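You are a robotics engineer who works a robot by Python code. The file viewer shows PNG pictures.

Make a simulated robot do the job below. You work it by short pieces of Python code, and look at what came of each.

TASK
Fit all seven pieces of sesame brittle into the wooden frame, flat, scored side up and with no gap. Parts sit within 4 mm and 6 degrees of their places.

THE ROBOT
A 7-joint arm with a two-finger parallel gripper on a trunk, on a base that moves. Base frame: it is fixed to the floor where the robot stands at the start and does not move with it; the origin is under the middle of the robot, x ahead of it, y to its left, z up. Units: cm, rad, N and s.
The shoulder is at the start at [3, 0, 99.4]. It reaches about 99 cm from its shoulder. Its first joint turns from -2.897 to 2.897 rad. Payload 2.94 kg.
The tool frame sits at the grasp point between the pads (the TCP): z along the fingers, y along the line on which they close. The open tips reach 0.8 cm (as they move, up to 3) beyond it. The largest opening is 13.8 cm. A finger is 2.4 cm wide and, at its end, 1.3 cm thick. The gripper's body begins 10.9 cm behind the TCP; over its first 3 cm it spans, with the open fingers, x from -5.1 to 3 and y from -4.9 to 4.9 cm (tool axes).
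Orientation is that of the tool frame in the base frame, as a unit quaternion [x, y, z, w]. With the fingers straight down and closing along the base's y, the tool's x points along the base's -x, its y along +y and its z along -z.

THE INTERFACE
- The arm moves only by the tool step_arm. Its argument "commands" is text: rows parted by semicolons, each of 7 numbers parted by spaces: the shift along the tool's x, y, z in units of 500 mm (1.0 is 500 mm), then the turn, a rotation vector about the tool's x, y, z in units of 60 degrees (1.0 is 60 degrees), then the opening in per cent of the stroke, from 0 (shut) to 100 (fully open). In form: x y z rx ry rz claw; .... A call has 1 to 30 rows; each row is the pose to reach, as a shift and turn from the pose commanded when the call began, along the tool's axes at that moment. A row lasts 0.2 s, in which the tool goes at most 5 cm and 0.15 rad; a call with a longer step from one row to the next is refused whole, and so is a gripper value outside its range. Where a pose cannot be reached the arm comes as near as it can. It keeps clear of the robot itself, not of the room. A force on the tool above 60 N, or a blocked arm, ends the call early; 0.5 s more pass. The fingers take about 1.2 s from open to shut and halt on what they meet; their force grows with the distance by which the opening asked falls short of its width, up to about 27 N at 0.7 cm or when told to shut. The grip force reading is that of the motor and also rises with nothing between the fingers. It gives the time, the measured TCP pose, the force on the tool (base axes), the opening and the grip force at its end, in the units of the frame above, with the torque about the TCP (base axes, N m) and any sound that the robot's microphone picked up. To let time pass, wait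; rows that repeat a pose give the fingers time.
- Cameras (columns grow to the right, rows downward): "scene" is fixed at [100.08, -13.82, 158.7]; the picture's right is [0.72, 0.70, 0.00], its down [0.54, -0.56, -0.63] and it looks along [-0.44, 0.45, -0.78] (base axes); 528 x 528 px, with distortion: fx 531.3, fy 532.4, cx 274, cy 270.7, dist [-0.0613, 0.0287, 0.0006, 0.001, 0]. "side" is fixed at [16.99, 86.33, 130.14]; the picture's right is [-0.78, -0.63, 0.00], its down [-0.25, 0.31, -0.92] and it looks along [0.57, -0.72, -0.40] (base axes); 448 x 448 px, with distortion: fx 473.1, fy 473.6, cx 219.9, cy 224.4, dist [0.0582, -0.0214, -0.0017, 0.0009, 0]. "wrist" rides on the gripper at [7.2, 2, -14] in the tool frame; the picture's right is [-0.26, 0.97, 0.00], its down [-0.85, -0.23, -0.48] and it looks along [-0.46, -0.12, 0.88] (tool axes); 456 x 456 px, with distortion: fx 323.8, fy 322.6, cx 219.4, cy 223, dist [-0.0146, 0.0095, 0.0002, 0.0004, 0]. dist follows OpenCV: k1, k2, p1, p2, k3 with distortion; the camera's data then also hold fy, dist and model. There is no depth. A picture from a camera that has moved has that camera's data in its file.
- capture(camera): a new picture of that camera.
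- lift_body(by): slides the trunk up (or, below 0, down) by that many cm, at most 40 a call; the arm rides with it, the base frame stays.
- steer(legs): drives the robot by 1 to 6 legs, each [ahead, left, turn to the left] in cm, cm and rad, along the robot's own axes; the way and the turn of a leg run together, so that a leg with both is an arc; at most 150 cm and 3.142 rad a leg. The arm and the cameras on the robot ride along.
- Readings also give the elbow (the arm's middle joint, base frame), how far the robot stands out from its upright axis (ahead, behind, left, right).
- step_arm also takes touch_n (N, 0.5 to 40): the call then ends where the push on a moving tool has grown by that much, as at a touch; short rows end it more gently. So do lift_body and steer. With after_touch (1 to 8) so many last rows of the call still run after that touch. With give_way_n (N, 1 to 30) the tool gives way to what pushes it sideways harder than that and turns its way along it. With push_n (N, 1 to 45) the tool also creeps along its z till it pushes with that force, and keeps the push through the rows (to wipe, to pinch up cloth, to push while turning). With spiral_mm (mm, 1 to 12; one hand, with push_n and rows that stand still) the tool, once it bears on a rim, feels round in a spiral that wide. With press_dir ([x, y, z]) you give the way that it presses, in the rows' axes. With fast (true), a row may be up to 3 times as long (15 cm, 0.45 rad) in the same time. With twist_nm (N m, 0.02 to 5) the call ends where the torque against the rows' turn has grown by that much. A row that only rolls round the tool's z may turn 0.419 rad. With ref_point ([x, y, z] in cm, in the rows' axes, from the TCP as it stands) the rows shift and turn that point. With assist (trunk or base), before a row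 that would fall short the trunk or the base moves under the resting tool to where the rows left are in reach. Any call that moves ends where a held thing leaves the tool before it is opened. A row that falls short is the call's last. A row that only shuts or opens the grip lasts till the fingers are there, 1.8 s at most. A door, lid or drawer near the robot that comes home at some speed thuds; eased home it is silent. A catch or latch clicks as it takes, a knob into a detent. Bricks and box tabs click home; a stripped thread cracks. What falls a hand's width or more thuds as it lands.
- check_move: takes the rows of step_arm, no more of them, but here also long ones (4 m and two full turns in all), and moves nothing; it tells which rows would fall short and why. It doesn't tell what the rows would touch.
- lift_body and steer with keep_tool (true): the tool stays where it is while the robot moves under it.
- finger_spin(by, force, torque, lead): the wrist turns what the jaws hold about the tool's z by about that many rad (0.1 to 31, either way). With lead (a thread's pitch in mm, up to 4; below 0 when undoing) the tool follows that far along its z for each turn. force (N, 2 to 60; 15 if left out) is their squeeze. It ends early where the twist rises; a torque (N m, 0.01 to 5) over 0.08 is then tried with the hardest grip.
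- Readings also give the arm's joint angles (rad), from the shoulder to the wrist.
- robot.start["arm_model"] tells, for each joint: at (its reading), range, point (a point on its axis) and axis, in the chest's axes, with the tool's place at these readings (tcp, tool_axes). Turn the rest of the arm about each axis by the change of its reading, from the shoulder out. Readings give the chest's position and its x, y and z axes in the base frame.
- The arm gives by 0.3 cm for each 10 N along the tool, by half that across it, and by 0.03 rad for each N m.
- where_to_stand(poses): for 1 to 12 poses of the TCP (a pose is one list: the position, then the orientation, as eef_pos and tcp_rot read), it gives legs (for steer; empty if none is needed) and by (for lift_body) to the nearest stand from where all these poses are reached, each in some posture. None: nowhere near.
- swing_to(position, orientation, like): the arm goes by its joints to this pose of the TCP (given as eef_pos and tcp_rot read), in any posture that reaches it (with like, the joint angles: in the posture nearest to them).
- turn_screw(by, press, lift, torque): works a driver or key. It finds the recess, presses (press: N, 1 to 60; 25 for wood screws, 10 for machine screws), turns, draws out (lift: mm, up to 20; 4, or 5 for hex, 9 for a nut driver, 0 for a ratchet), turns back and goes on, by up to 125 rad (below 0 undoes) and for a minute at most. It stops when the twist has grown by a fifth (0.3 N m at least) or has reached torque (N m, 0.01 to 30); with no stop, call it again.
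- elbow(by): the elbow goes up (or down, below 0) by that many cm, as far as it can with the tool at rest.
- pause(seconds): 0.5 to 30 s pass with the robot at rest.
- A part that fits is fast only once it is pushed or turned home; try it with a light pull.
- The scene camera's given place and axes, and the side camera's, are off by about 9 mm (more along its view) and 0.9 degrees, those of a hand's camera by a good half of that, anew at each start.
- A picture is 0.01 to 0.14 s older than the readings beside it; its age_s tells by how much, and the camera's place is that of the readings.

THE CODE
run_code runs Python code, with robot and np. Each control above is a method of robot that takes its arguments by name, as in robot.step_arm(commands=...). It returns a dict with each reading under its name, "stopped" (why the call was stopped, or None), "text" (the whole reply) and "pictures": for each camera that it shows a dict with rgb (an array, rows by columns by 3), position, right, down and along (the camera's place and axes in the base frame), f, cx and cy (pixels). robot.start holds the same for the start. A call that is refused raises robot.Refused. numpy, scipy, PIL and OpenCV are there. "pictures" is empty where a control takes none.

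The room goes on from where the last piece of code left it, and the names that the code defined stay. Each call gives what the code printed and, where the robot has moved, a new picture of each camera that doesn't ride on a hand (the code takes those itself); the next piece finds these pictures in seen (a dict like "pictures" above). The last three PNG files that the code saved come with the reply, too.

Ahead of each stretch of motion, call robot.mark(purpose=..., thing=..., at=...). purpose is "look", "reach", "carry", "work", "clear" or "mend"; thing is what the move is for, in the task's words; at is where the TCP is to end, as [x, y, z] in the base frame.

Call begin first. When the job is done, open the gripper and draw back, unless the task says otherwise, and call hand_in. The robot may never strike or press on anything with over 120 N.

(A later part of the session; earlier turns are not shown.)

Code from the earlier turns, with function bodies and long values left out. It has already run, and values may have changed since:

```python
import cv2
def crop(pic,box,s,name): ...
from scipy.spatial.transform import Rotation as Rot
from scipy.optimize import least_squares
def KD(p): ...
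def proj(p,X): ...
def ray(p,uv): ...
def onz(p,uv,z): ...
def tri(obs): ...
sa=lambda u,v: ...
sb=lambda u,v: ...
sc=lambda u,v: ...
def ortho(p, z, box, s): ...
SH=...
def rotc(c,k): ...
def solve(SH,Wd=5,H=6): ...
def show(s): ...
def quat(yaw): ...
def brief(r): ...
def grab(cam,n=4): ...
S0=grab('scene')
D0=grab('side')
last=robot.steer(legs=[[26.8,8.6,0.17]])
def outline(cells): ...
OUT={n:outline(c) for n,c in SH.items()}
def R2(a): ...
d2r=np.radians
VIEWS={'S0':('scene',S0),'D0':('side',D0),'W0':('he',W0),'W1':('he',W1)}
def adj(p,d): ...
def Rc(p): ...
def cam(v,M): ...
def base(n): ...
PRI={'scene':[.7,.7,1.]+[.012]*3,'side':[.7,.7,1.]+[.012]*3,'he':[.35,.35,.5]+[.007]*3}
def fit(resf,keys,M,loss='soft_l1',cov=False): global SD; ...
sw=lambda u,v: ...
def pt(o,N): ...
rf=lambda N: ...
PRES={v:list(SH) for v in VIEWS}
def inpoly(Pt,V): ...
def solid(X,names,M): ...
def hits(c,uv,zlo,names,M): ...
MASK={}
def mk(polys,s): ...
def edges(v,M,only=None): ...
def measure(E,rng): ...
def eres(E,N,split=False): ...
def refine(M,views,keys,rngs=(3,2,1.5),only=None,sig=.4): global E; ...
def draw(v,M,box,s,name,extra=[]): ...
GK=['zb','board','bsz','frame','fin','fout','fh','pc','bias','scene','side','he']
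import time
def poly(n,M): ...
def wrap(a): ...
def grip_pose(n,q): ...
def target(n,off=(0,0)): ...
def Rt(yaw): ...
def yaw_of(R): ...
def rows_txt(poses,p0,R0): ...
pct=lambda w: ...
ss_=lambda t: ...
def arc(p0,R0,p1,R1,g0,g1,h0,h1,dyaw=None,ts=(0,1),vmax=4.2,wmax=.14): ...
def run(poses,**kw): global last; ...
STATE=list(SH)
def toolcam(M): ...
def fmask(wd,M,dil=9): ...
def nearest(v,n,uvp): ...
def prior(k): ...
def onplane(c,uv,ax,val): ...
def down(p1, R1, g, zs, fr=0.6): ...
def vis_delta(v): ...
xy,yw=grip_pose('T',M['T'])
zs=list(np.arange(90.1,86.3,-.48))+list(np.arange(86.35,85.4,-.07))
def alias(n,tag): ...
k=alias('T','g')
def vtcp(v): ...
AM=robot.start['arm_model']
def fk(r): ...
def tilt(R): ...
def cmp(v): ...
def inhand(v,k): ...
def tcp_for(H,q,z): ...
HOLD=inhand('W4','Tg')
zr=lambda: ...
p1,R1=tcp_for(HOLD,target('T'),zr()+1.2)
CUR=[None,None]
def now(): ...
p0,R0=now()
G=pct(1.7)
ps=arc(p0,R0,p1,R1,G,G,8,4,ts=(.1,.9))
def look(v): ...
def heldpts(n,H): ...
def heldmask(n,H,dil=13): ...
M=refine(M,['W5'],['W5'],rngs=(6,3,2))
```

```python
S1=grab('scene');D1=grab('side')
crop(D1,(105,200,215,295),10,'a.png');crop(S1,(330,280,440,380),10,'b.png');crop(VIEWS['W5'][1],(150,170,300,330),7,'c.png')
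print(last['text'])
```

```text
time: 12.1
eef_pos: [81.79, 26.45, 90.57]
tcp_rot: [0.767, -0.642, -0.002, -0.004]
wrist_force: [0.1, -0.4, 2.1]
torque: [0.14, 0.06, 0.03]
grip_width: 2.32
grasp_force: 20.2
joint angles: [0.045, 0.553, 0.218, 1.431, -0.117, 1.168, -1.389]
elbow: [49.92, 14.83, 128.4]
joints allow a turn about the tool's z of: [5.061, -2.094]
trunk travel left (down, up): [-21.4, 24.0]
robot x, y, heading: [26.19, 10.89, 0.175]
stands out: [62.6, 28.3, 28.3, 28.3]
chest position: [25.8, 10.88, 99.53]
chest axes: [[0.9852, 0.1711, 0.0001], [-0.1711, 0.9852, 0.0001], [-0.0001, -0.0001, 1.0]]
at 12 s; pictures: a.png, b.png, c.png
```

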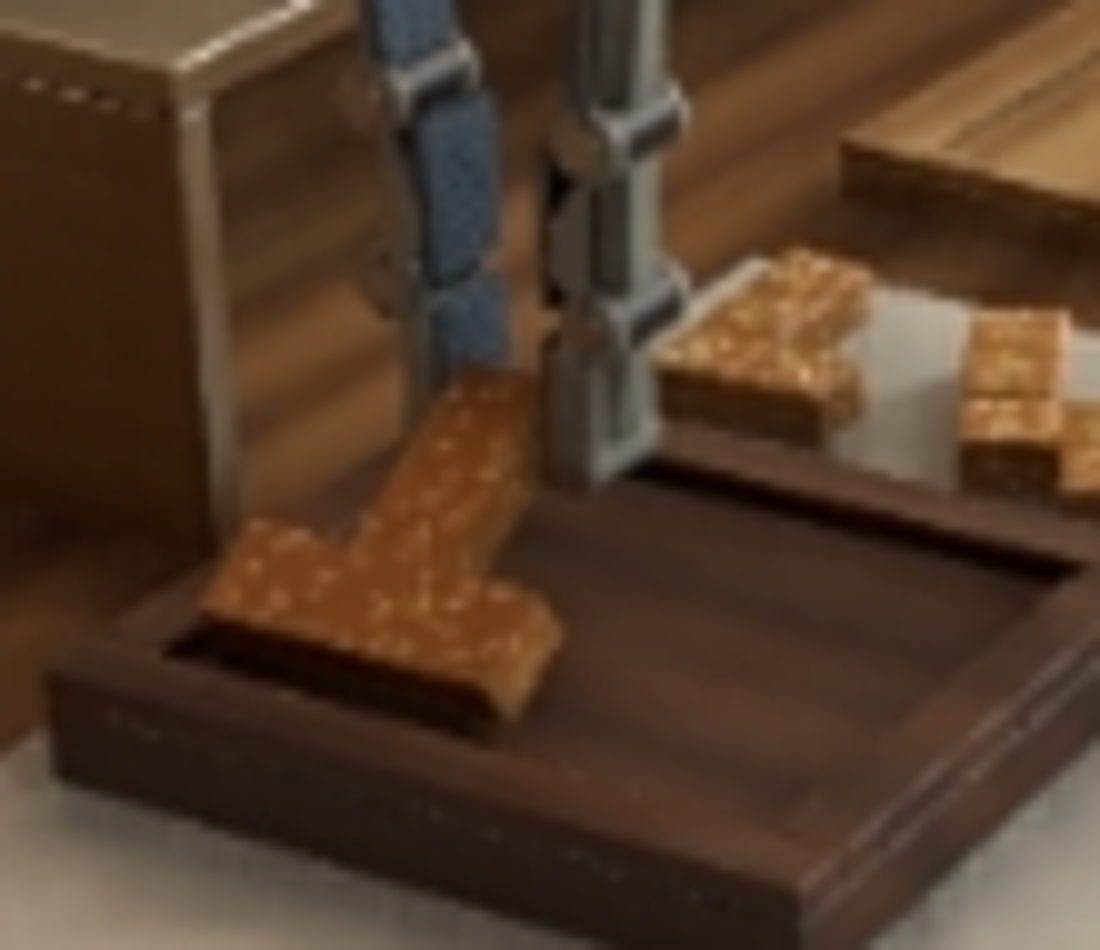

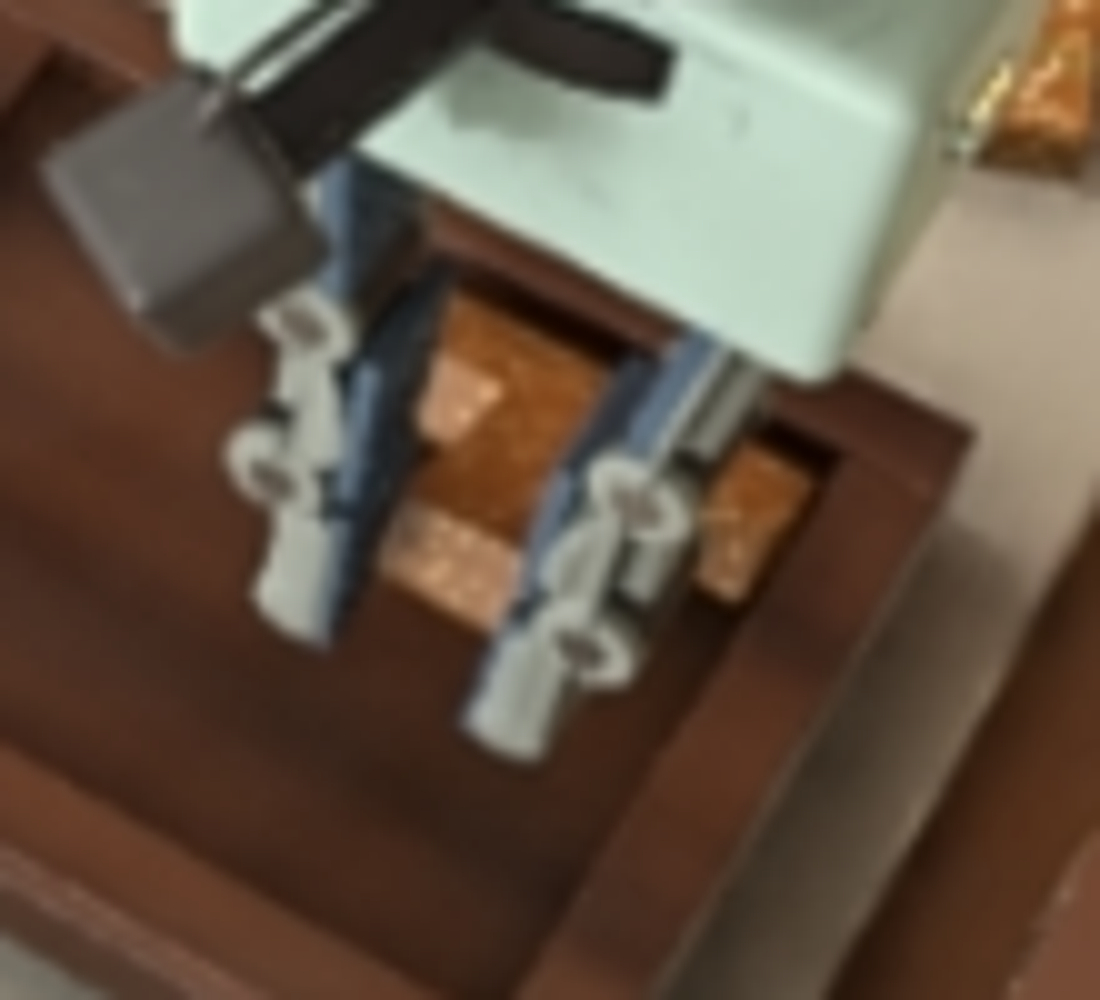

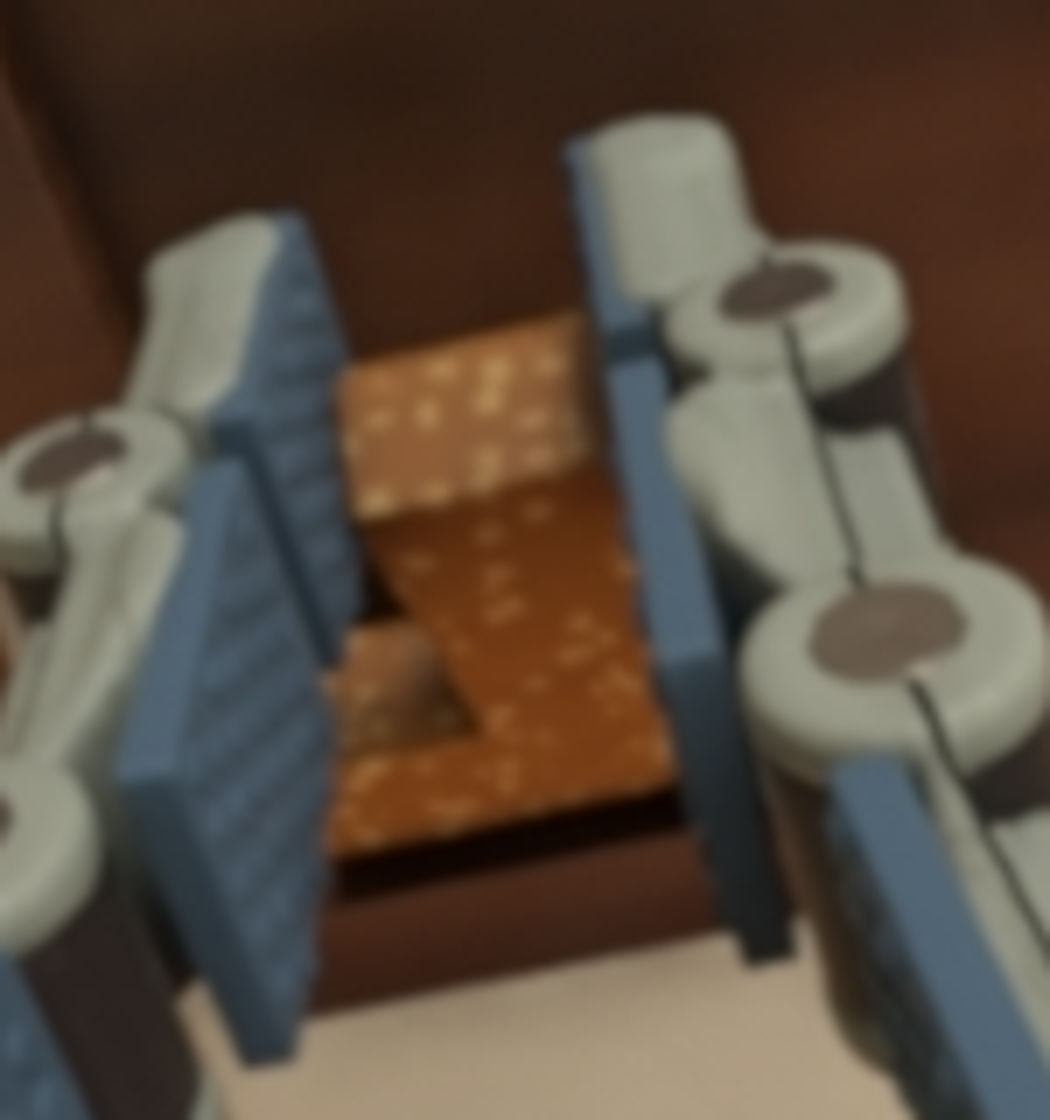

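```python
VIEWS['S1']=('scene',S1);VIEWS['D1']=('side',D1);PRES['S1']=list(STATE);PRES['D1']=list(STATE)
def cr(box,s): return lambda u,v:np.array([(u+.5)/s-.5+box[0],(v+.5)/s-.5+box[1]])
cw,cd,cs_=cr((150,170),7),cr((105,200),10),cr((330,280),10)
a=1.145;b=3.54;L=5.93;h=1.23
# piece coords: X ahead, Y left (stem along +Y), Z up
ob=[('W5',(a,L,h),cw(340,372)),('W5',(-a,L,h),cw(582,314)),('W5',(a,L,0),cw(358,522)),('W5',(a,a,0),cw(482,735)),('W5',(a,a,h),cw(480,605)),
('D1',(b,-a,0),cd(198,605)),('D1',(b,a,0),cd(250,520)),('D1',(a,a,0),cd(350,545)),('D1',(a,L,0),cd(455,372)),('D1',(-b,a,0),cd(540,597)),('D1',(-b,-a,0),cd(490,688)),
('S1',(-a,L,h),cs_(380,565)),('S1',(-a,L,0),cs_(408,497)),('S1',(-b,-a,0),cs_(455,288)),('S1',(b,-a,0),cs_(815,472))]
ob.pop(4)
pv,Rv=vtcp('W5')
def f(x):
    R=Rv*Rot.from_rotvec(x[3:])*HOLD[1];o=pv+Rv.apply(x[:3])
    return np.concatenate([proj(cam(v,M),o+R.apply(X))[0]-uv for v,X,uv in ob])
s=least_squares(f,[-4,0,5,0,-2.6,0]);print(s.x,np.degrees(s.x[4]),s.fun.std())
Q=Rot.from_rotvec(s.x[3:]).as_matrix();tt=s.x[:3]-Q@HOLD[0];ii=[0,2]
print('pivot in tool xz',np.linalg.solve(np.eye(2)-Q[np.ix_(ii,ii)],tt[ii]))
H5=(s.x[:3],Rot.from_rotvec(s.x[3:])*HOLD[1])
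def tof(X): X=np.atleast_2d(X);return np.c_[(X[:,:2]-M['frame'][:2])@R2(M['frame'][2]),X[:,2]-zr()]
for X in[(a,L,h),(a,L,0),(b,-a,0),(b,-a,h),(-b,-a,0),(-b,-a,h)]:
    t_=H5[0]+H5[1].apply(X);print(X,'tool',t_,'frame',tof(pv+Rv.apply(t_)))
print('tcp',tof(pv))
d=np.clip(128+3*(S1['img']-S0['img']),0,255).astype(np.uint8);crop({'rgb':d},(170,180,490,500),3.2,'a.png')
d=np.clip(128+3*(D1['img']-D0['img']),0,255).astype(np.uint8);crop({'rgb':d},(10,200,310,410),3.6,'b.png')
crop(VIEWS['W3'][1],(120,120,290,290),7,'c.png')
```

```text
[-5.854 -0.011  3.831 -0.001 -2.633 -0.044] -150.85574588705236 1.1230180721447849
pivot in tool xz [-1.578  2.547]
(1.145, 5.93, 1.23) tool [-0.091 -1.131  1.951] frame [[ 4.759 -1.769  2.816]]
(1.145, 5.93, 0) tool [-0.697 -1.097  0.881] frame [[ 4.727 -1.175  3.893]]
(3.54, -1.145, 0) tool [-6.868 -3.561  4.293] frame [[7.223 5.018 0.544]]
(3.54, -1.145, 1.23) tool [-6.263 -3.594  5.363] frame [[ 7.255  4.424 -0.532]]
(-3.54, -1.145, 0) tool [-6.833  3.516  4.495] frame [[0.146 5.02  0.336]]
(-3.54, -1.145, 1.23) tool [-6.228  3.483  5.566] frame [[ 0.178  4.425 -0.74 ]]
tcp [[ 3.626 -1.874  4.766]]
at 12 s; pictures: a.png, b.png, c.png
```

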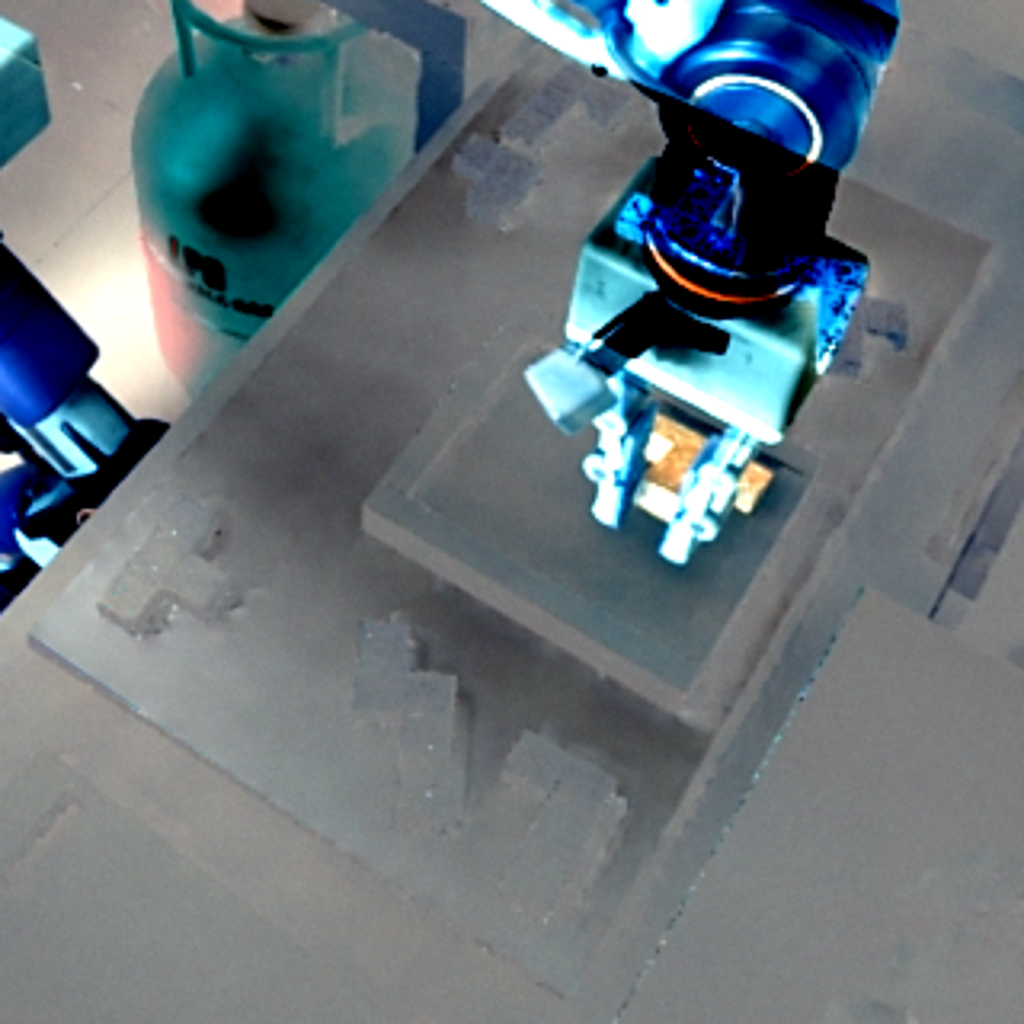

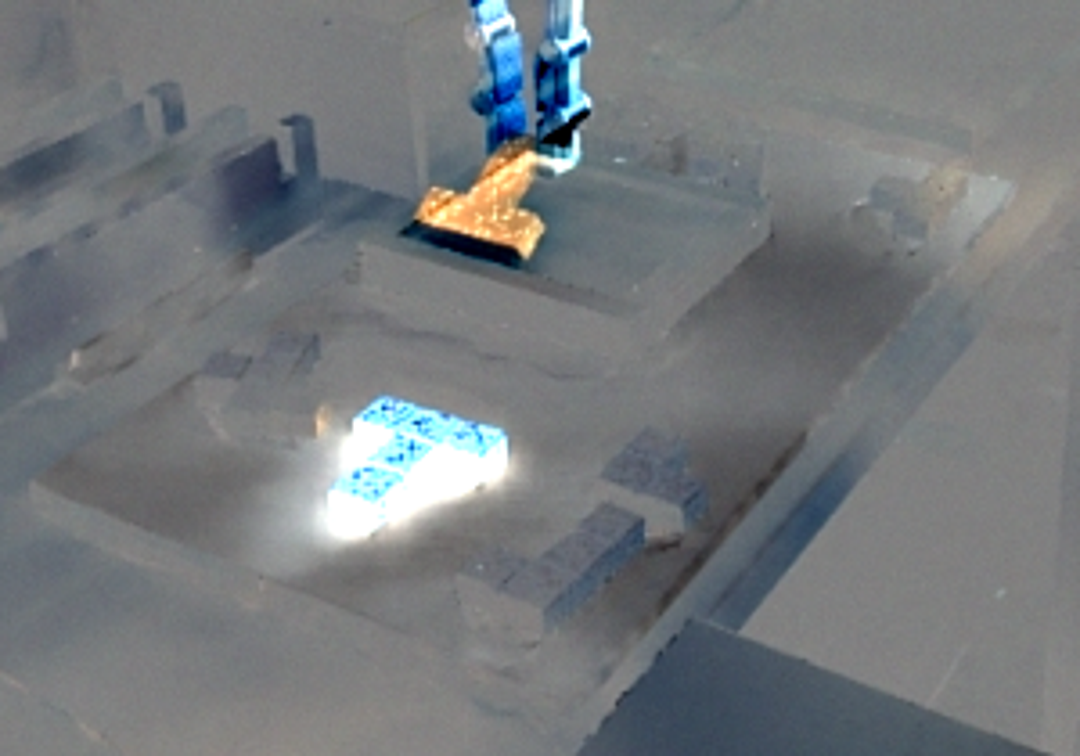

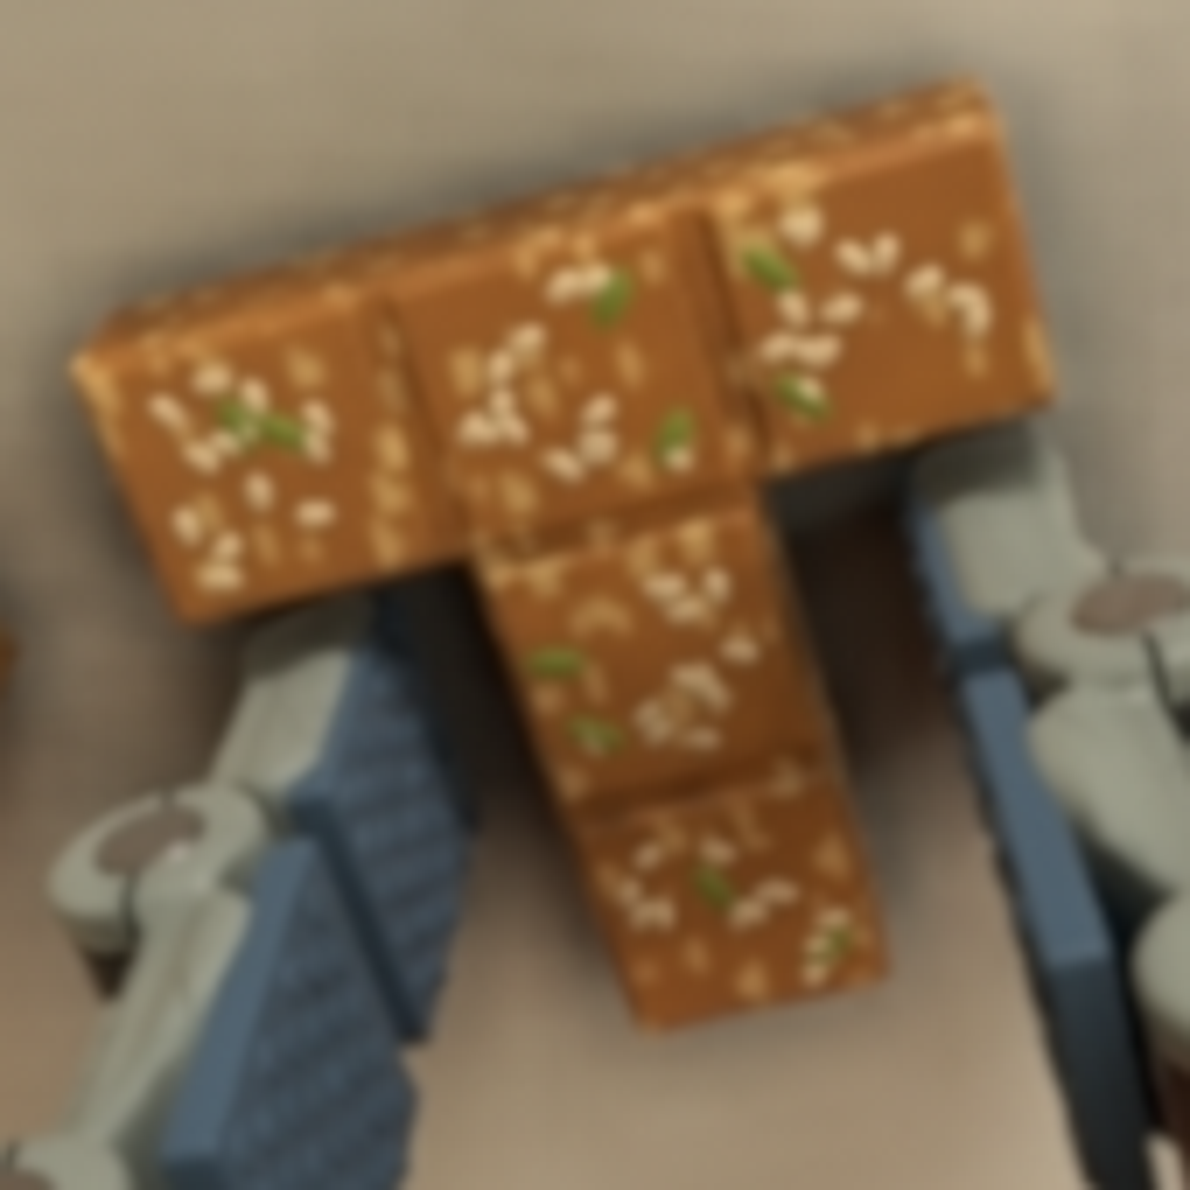

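```python
def frof(X): return np.r_[M['frame'][:2]+R2(M['frame'][2])@np.array(X[:2]),X[2]+zr()]
def fvec(d): return np.r_[R2(M['frame'][2])@np.array(d[:2]),d[2]]
p0,R0=now()
robot.mark(purpose='mend',thing='large T-shaped piece of sesame brittle',at=[float(a) for a in frof([3,8,7])])
p1=p0+fvec([-.6,.6,.5])
run([(p0+(p1-p0)*u,R0,G) for u in(.3,.7,1)])
look('W6')
crop(VIEWS['W6'][1],(150,170,300,330),7,'c.png');crop(grab('side'),(105,200,215,295),10,'a.png')
```

```text
rows 3 stop None t 13.1 pos [81.   26.98 90.93] err [-0.076  0.035 -0.034] rot err [-0.004  0.002 -0.001] F [0.8, 0.5, -0.6] Tq [0.02, 0.02, 0.02] w 2.32 19.6 chest [25.82, 10.9, 99.53]
["joints allow a turn about the tool's z of: [5.061, -2.269]"]
at 13 s; pictures: scene, side, c.png, a.png
```

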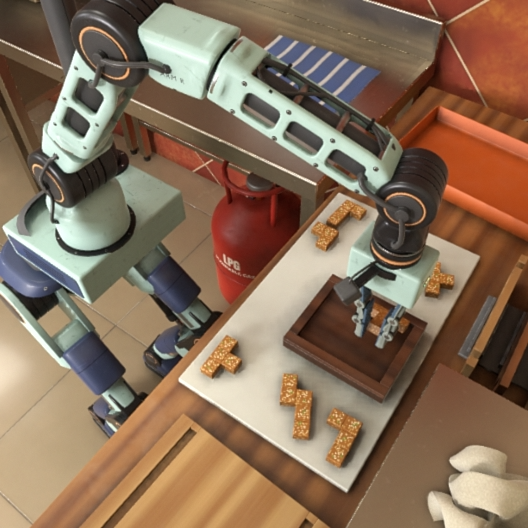

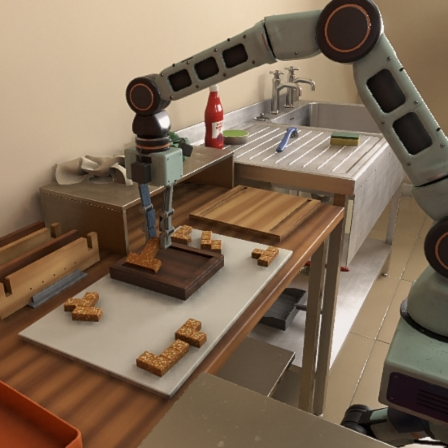

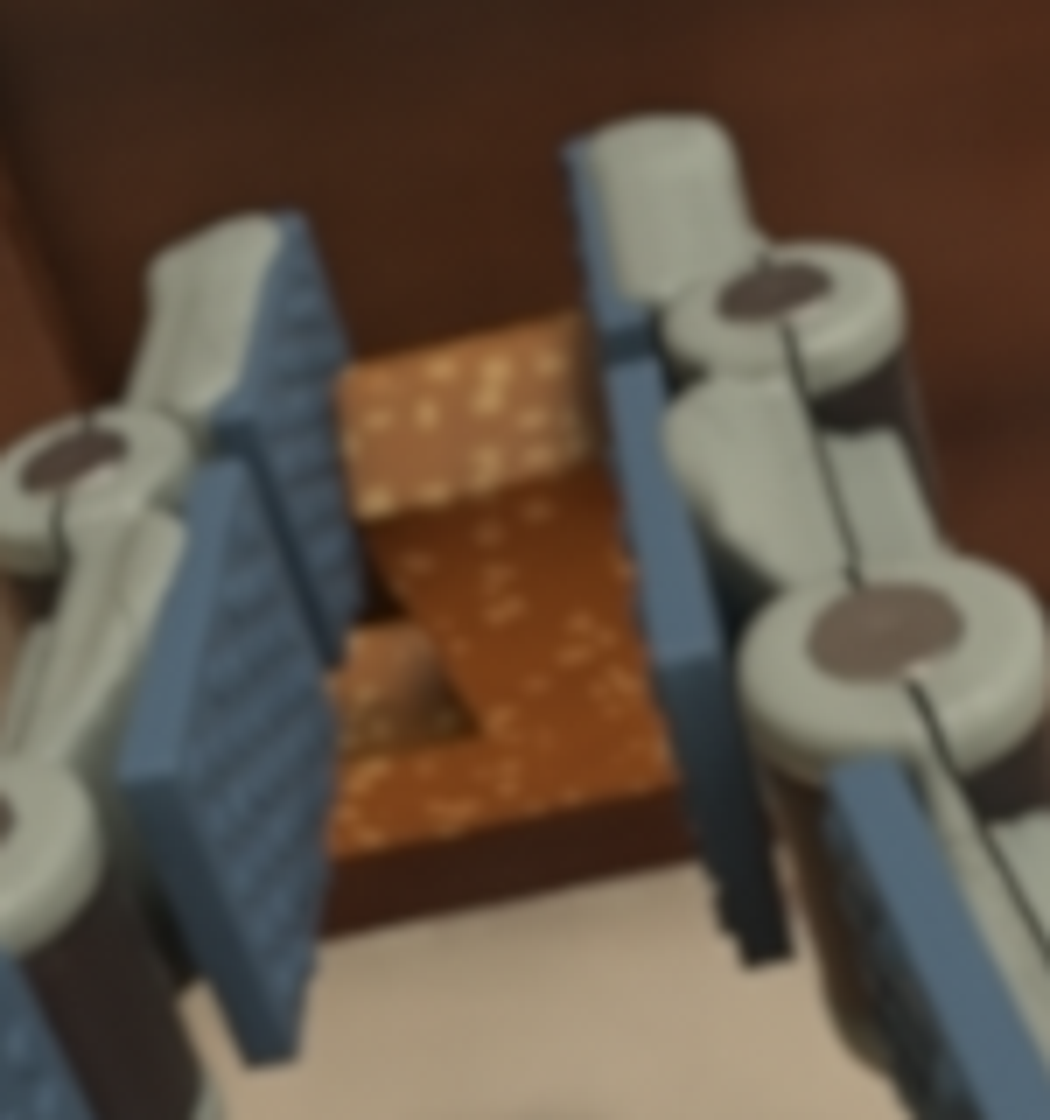

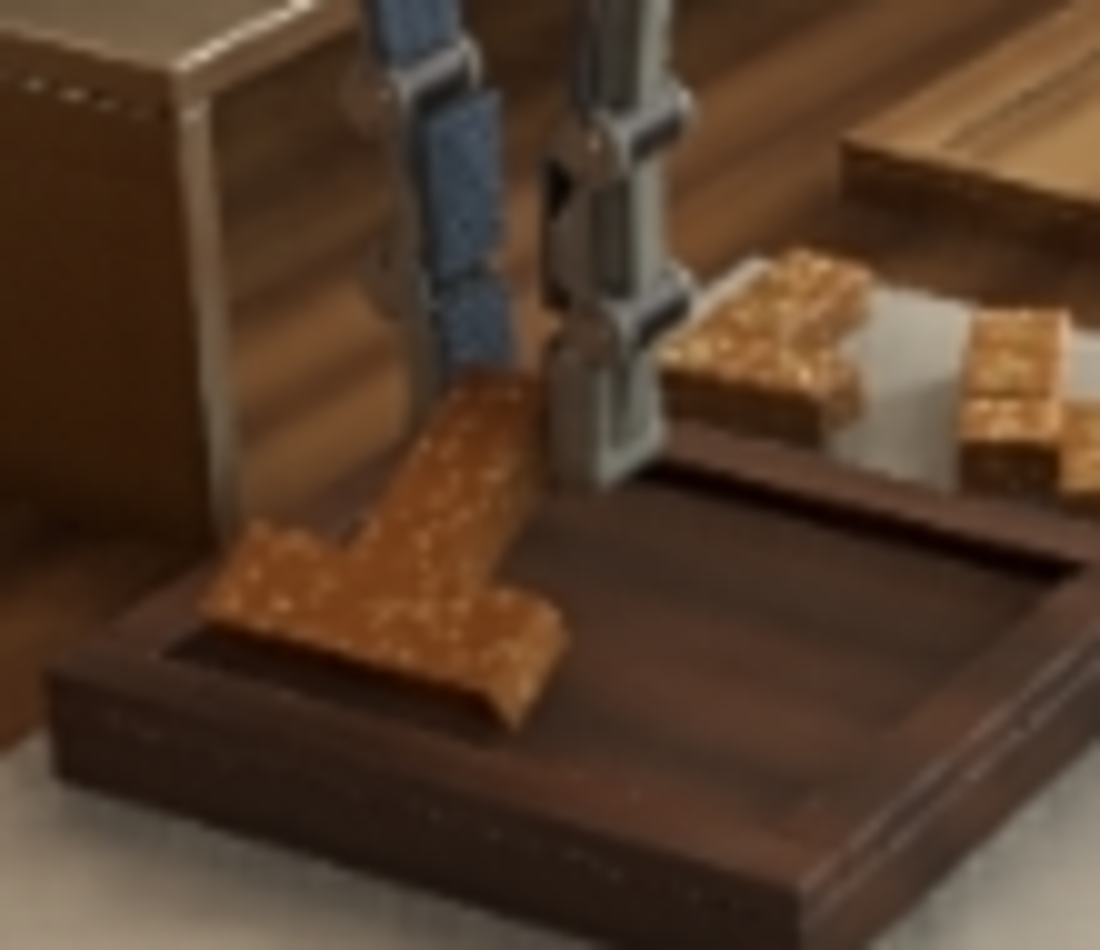

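```python
MASK['W6']|=heldmask('T',H5);PRI['W6']=[.3]*3+[.003]*3
MASK['W5']=fmask(2.32,M)|heldmask('T',H5)
M=refine(M,['W6'],['W6'],rngs=(5,2));cmp('W6')
PT=np.array([-.8,0,1.65]);Rb=Rt(M['frame'][2]+np.pi/2)
def piv(X,Y,z,beta,PT=PT):
    R=Rb*Rot.from_euler('y',d2r(beta));return frof([X,Y,z])-R.apply(PT),R,G
p0,R0=now();P0=tof(p0+R0.apply(PT))[0];print(P0)
way=[(P0[1]-.2,P0[2]+1.0,2),(-2.2,6.3,8),(-3.8,7.6,15),(-5.9,8.3,22),(-8.2,8.3,29),(-10.3,7.9,34),(-11.6,7.0,35),(-11.9,5.8,35),(-11.8,4.9,35),(-11.5,4.55,35),(-11.1,4.6,35),(-10.7,4.8,35),(-10.3,5.0,35),(-10.1,5.1,35)]
ps=[piv(3.0,*w_) for w_ in way]
def show_path(ps,H):
    for p,R,g in ps:
        e=tof(p+R.apply(H[0]+H[1].apply([(0,-a,0),(0,-a,h)])));print(tof(p)[0],'Eb',e[0,1:],'Et',e[1,1:])
show_path(ps,H5)
print(robot.check_move(commands=rows_txt(ps,p0,R0))['text'])
```

```text
{'W6': (325, 0.18)}
W6 vis [80.985 27.099 90.905] [0.005 0.002 1.747] | read-vis [ 0.015 -0.119  0.025] [0.    0.001 0.001] | fk-vis [0.009 0.082 0.135] [0.001 0.002 0.001]
[ 2.968 -0.298  3.561]
[ 3.    -1.24   6.238] Eb [5.453 1.608] Et [4.811 0.559]
[ 3.    -2.763  8.045] Eb [3.41  2.741] Et [2.661 1.765]
[ 3.    -4.146  9.401] Eb [1.334 3.384] Et [0.473 2.506]
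[ 3.    -6.024 10.13 ] Eb [-1.318  3.489] Et [-2.28   2.724]
[ 3.    -8.1   10.131] Eb [-4.238  2.967] Et [-5.287  2.324]
[  3.    -10.041   9.715] Eb [-6.818  2.242] Et [-7.919  1.693]
[  3.    -11.309   8.81 ] Eb [-8.218  1.282] Et [-9.327  0.752]
[  3.    -11.609   7.61 ] Eb [-8.518  0.082] Et [-9.627 -0.448]
[  3.    -11.509   6.71 ] Eb [-8.418 -0.818] Et [-9.527 -1.348]
[  3.    -11.209   6.36 ] Eb [-8.118 -1.168] Et [-9.227 -1.698]
[  3.    -10.809   6.41 ] Eb [-7.718 -1.118] Et [-8.827 -1.648]
[  3.    -10.409   6.61 ] Eb [-7.318 -0.918] Et [-8.427 -1.448]
[  3.    -10.009   6.81 ] Eb [-6.918 -0.718] Et [-8.027 -1.248]
[ 3.    -9.809  6.91 ] Eb [-6.718 -0.618] Et [-7.827 -1.148]
every row is in reach
at 13 s; pictures: scene, side
```

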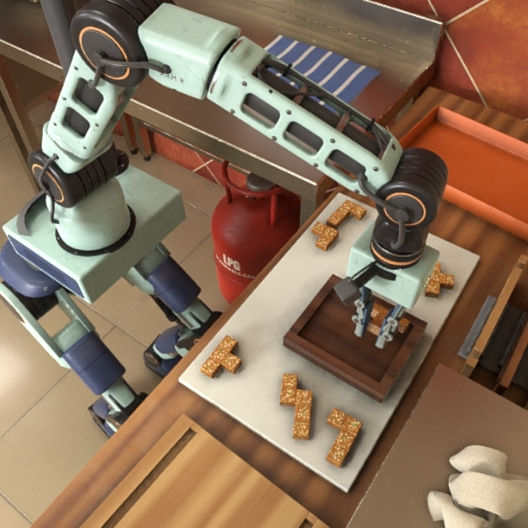

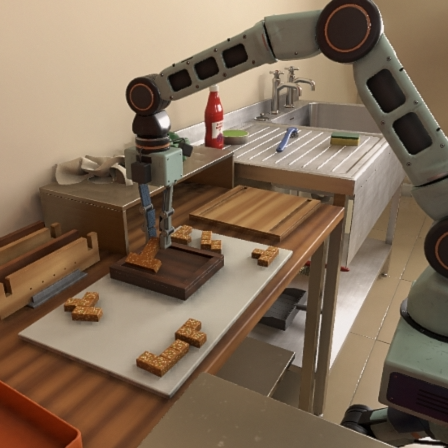

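```python
robot.mark(purpose='mend',thing='large T-shaped piece of sesame brittle',at=[float(q) for q in ps[-1][0]])
run(ps)
look('W7')
D2=grab('side');S2=grab('scene')
draw('W7',M,(0,0,456,456),2.4,'c.png');crop(D2,(105,180,245,305),8,'a.png')
d=np.clip(128+3*(S2['img']-S0['img']),0,255).astype(np.uint8);crop({'rgb':np.hstack([d[260:420,270:440],S2['rgb'][260:420,270:440]])},(0,0,340,160),4,'b.png')
```

```text
rows 14 stop None t 16.3 pos [82.53 18.24 92.81] err [-0.07  -0.308  0.201] rot err [-0.007  0.004  0.   ] F [-0.2, -2.2, 0.2] Tq [-0.18, -0.03, -0.02] w 2.32 19.9 chest [25.81, 10.87, 99.53]
["joints allow a turn about the tool's z of: [5.236, -2.094]"]
at 16 s; pictures: scene, side, c.png, a.png, b.png
```

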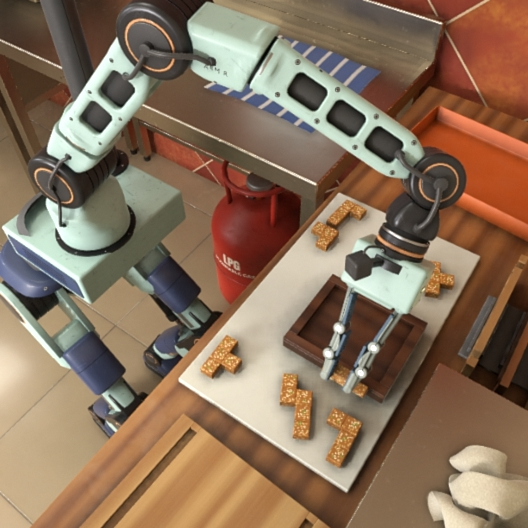

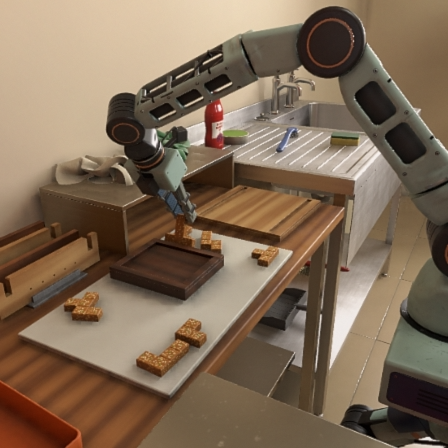

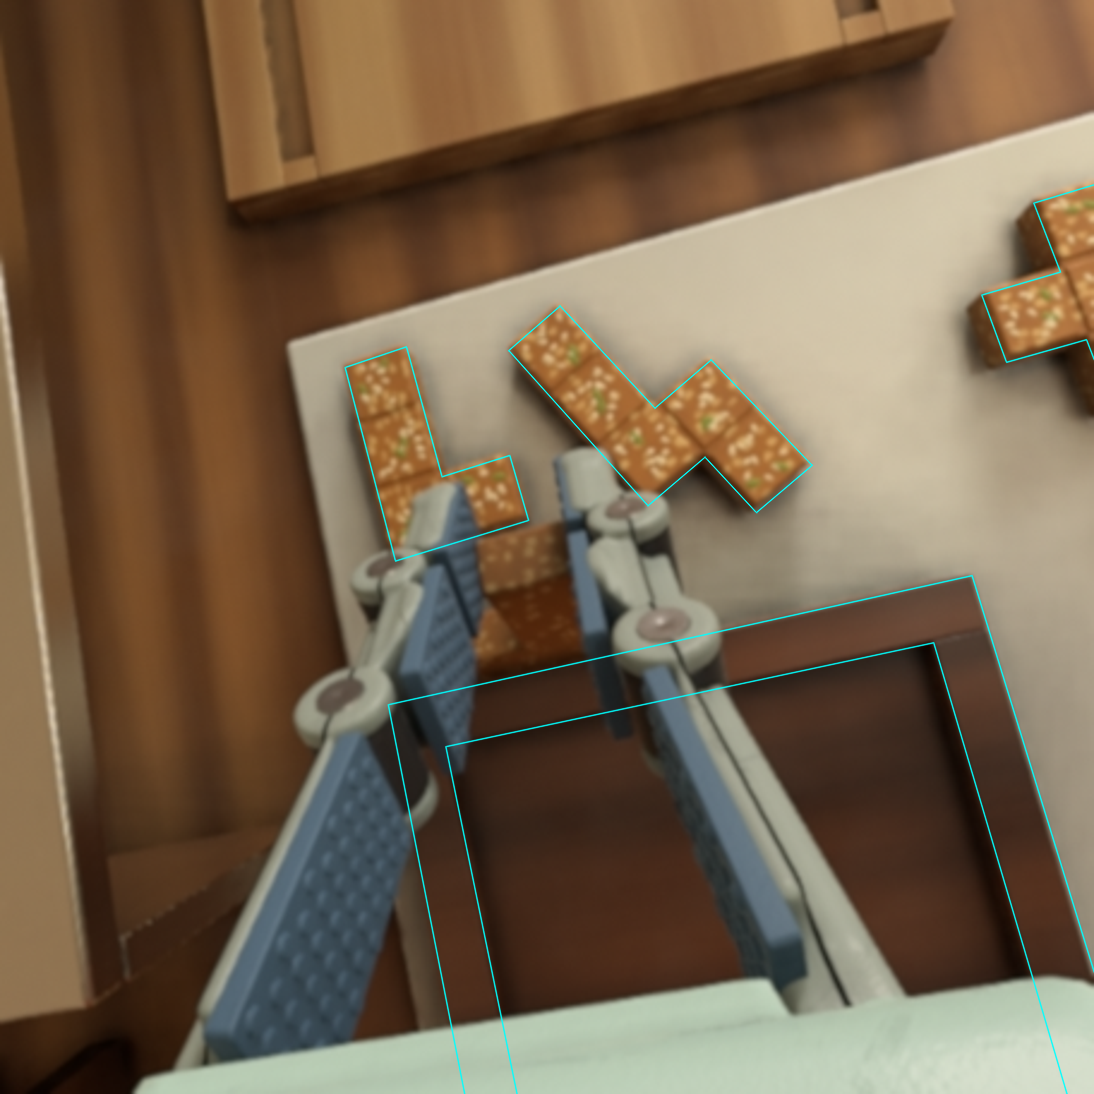

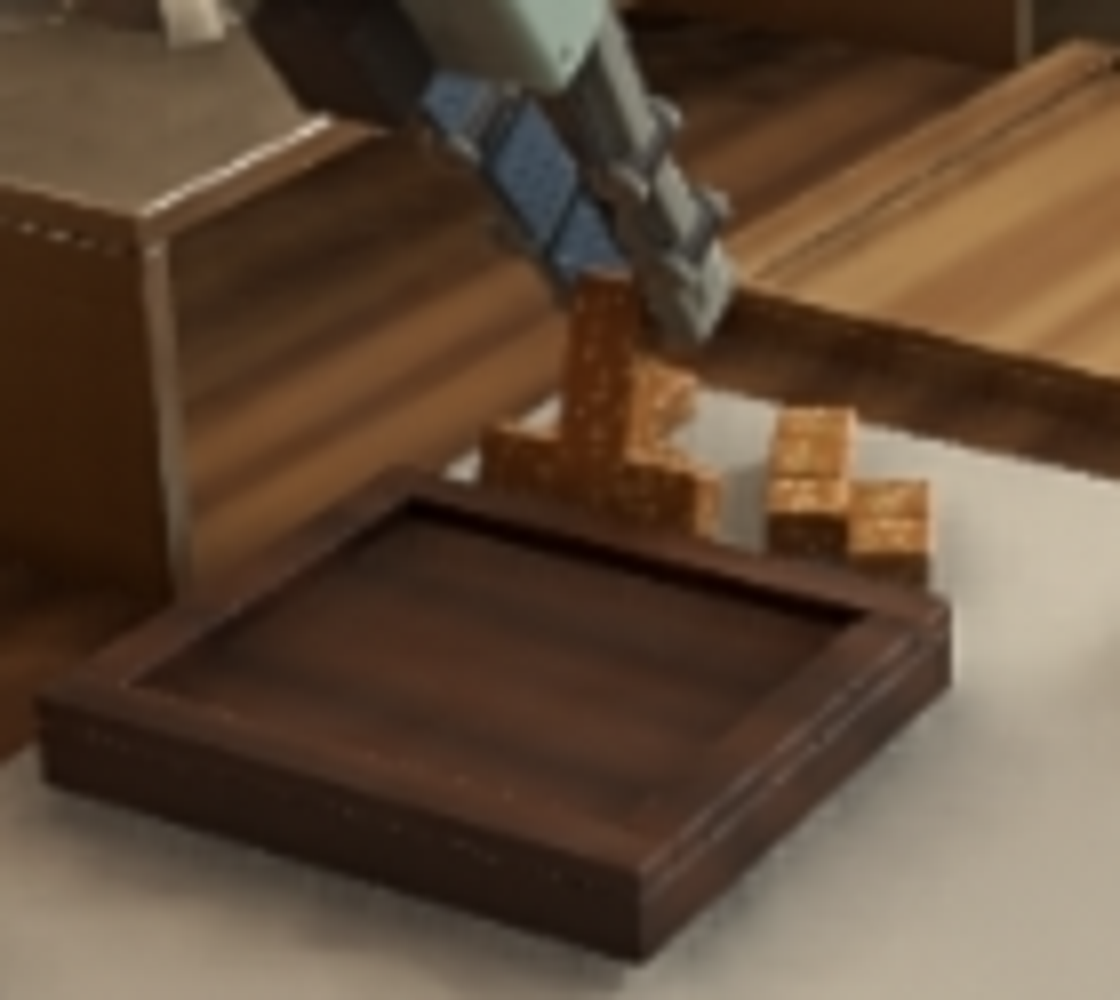

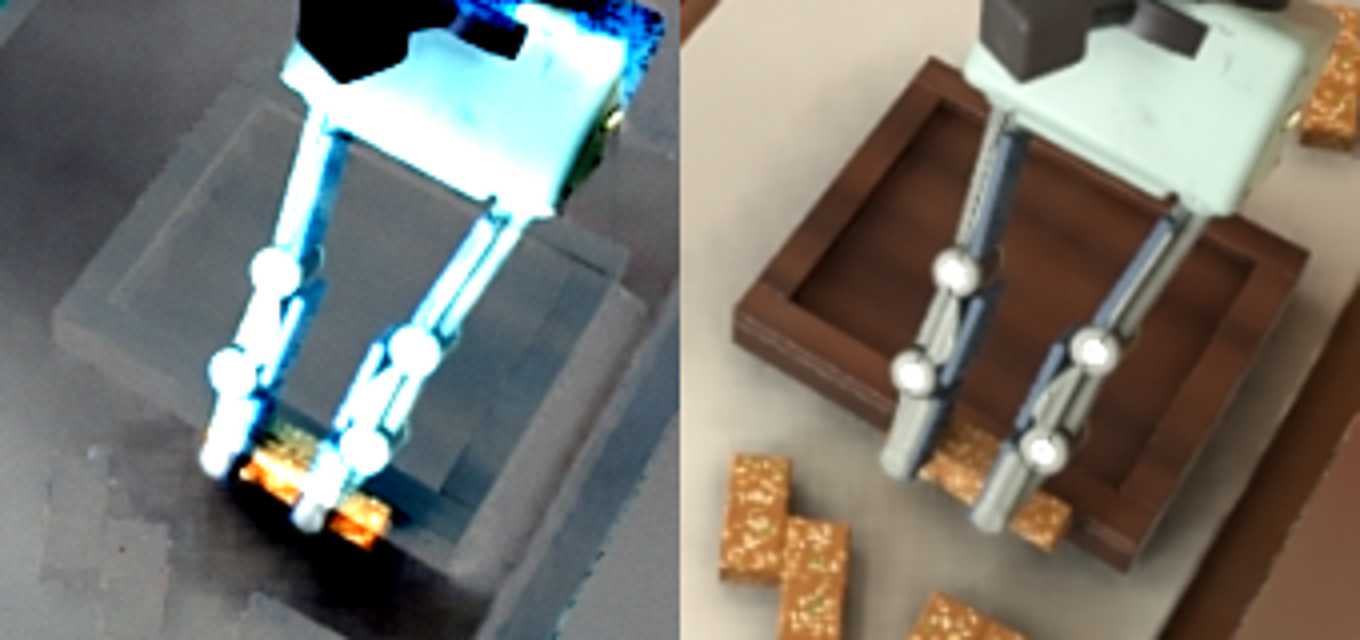

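```python
MASK['W7']|=heldmask('T',H5);PRI['W7']=[.3]*3+[.003]*3
M=refine(M,['W7'],['W7'],rngs=(5,2));cmp('W7');print(M['W7'])
VIEWS['S2']=('scene',S2);VIEWS['D2']=('side',D2);PRES['S2']=list(STATE);PRES['D2']=list(STATE)
for v in('W5','W6','W7'):del PRI[v]
WV=['W0','W1','W2','W3','W4','W5','W6','W7']
t0=time.time()
M=refine(M,['S0','D0']+WV,GK+list(SH)+['Tg']+WV,rngs=(1.5,));print(time.time()-t0)
for k in SD:print(k,M[k],SD[k])
print(toolcam(M)['position'])
crop(VIEWS['W7'][1],(150,170,300,330),7,'c.png');crop(S2,(310,340,390,410),14,'b.png');crop(D2,(150,195,220,260),16,'a.png')
```

```text
{'W7': (266, 0.32)}
W7 vis [82.586 18.308 92.74 ] [-0.615 -0.107  1.756] | read-vis [-0.056 -0.068  0.07 ] [ 0.008 -0.002  0.001] | fk-vis [ 0.029 -0.041  0.165] [ 0.006 -0.001 -0.002]
[ 0.022  0.191  0.056  0.004  0.002 -0.   ]
{'S0': (308, 0.26), 'D0': (151, 0.19), 'W0': (99, 0.24), 'W1': (387, 0.2), 'W2': (307, 0.14), 'W3': (317, 0.14), 'W4': (280, 0.13), 'W5': (324, 0.19), 'W6': (326, 0.17), 'W7': (256, 0.19)}
4.369725465774536
zb [83.179] [0.117]
board [73.256 30.282  0.189] [0.049 0.046 0.001]
bsz [29.702 49.701] [0.056 0.084]
frame [77.98  27.608  0.183] [0.053 0.046 0.002]
fin [14.613 12.113] [0.029 0.025]
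fout [17.733 15.441] [0.035 0.035]
fh [2.603] [0.014]
pc [2.401 0.064 1.275] [0.004 0.003 0.01 ]
bias [-0.241 -0.69   0.346 -0.172] [0.096 0.081 0.064 0.036]
scene [ 0.384  0.582  1.606 -0.011 -0.005 -0.011] [0.135 0.139 0.139 0.001 0.001 0.001]
side [ 0.031 -0.624 -1.134 -0.008 -0.003  0.002] [0.157 0.184 0.175 0.001 0.002 0.001]
he [-0.009 -0.723 -1.166  0.001  0.007  0.002] [0.05  0.062 0.091 0.001 0.001 0.001]
La [87.322 15.67   0.241] [0.067 0.062 0.003]
Lb [58.41  49.357  0.119] [0.048 0.05  0.002]
V [60.782 41.421  0.18 ] [0.044 0.044 0.002]
t [65.26   9.974  0.216] [0.056 0.058 0.004]
T [70.459 44.651  0.24 ] [0.05  0.046 0.002]
F [80.198 46.282  0.559] [0.059 0.052 0.002]
N [79.494 14.07   0.659] [0.06  0.058 0.002]
Tg [70.366 44.616  0.247] [0.05  0.046 0.002]
W0 [-0.013 -0.091  0.2   -0.     0.    -0.001] [0.099 0.085 0.097 0.002 0.002 0.001]
W1 [ 0.011  0.011 -0.048 -0.001 -0.    -0.001] [0.047 0.044 0.035 0.001 0.001 0.001]
W2 [ 0.027 -0.032 -0.043  0.001 -0.001  0.   ] [0.029 0.028 0.022 0.001 0.001 0.001]
W3 [-0.016  0.025 -0.102 -0.001 -0.001  0.001] [0.028 0.026 0.025 0.001 0.001 0.001]
W4 [ 0.014  0.045  0.023 -0.    -0.     0.   ] [0.029 0.027 0.025 0.001 0.001 0.001]
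W5 [-0.054 -0.066  0.058 -0.001  0.001  0.002] [0.029 0.03  0.024 0.001 0.001 0.001]
W6 [ 0.053  0.001  0.067  0.001  0.    -0.002] [0.029 0.029 0.023 0.001 0.001 0.001]
W7 [-0.034  0.011  0.012  0.001  0.001  0.   ] [0.034 0.048 0.03  0.001 0.001 0.001]
[  8.283   2.283 -14.519]
at 16 s; pictures: c.png, b.png, a.png
```

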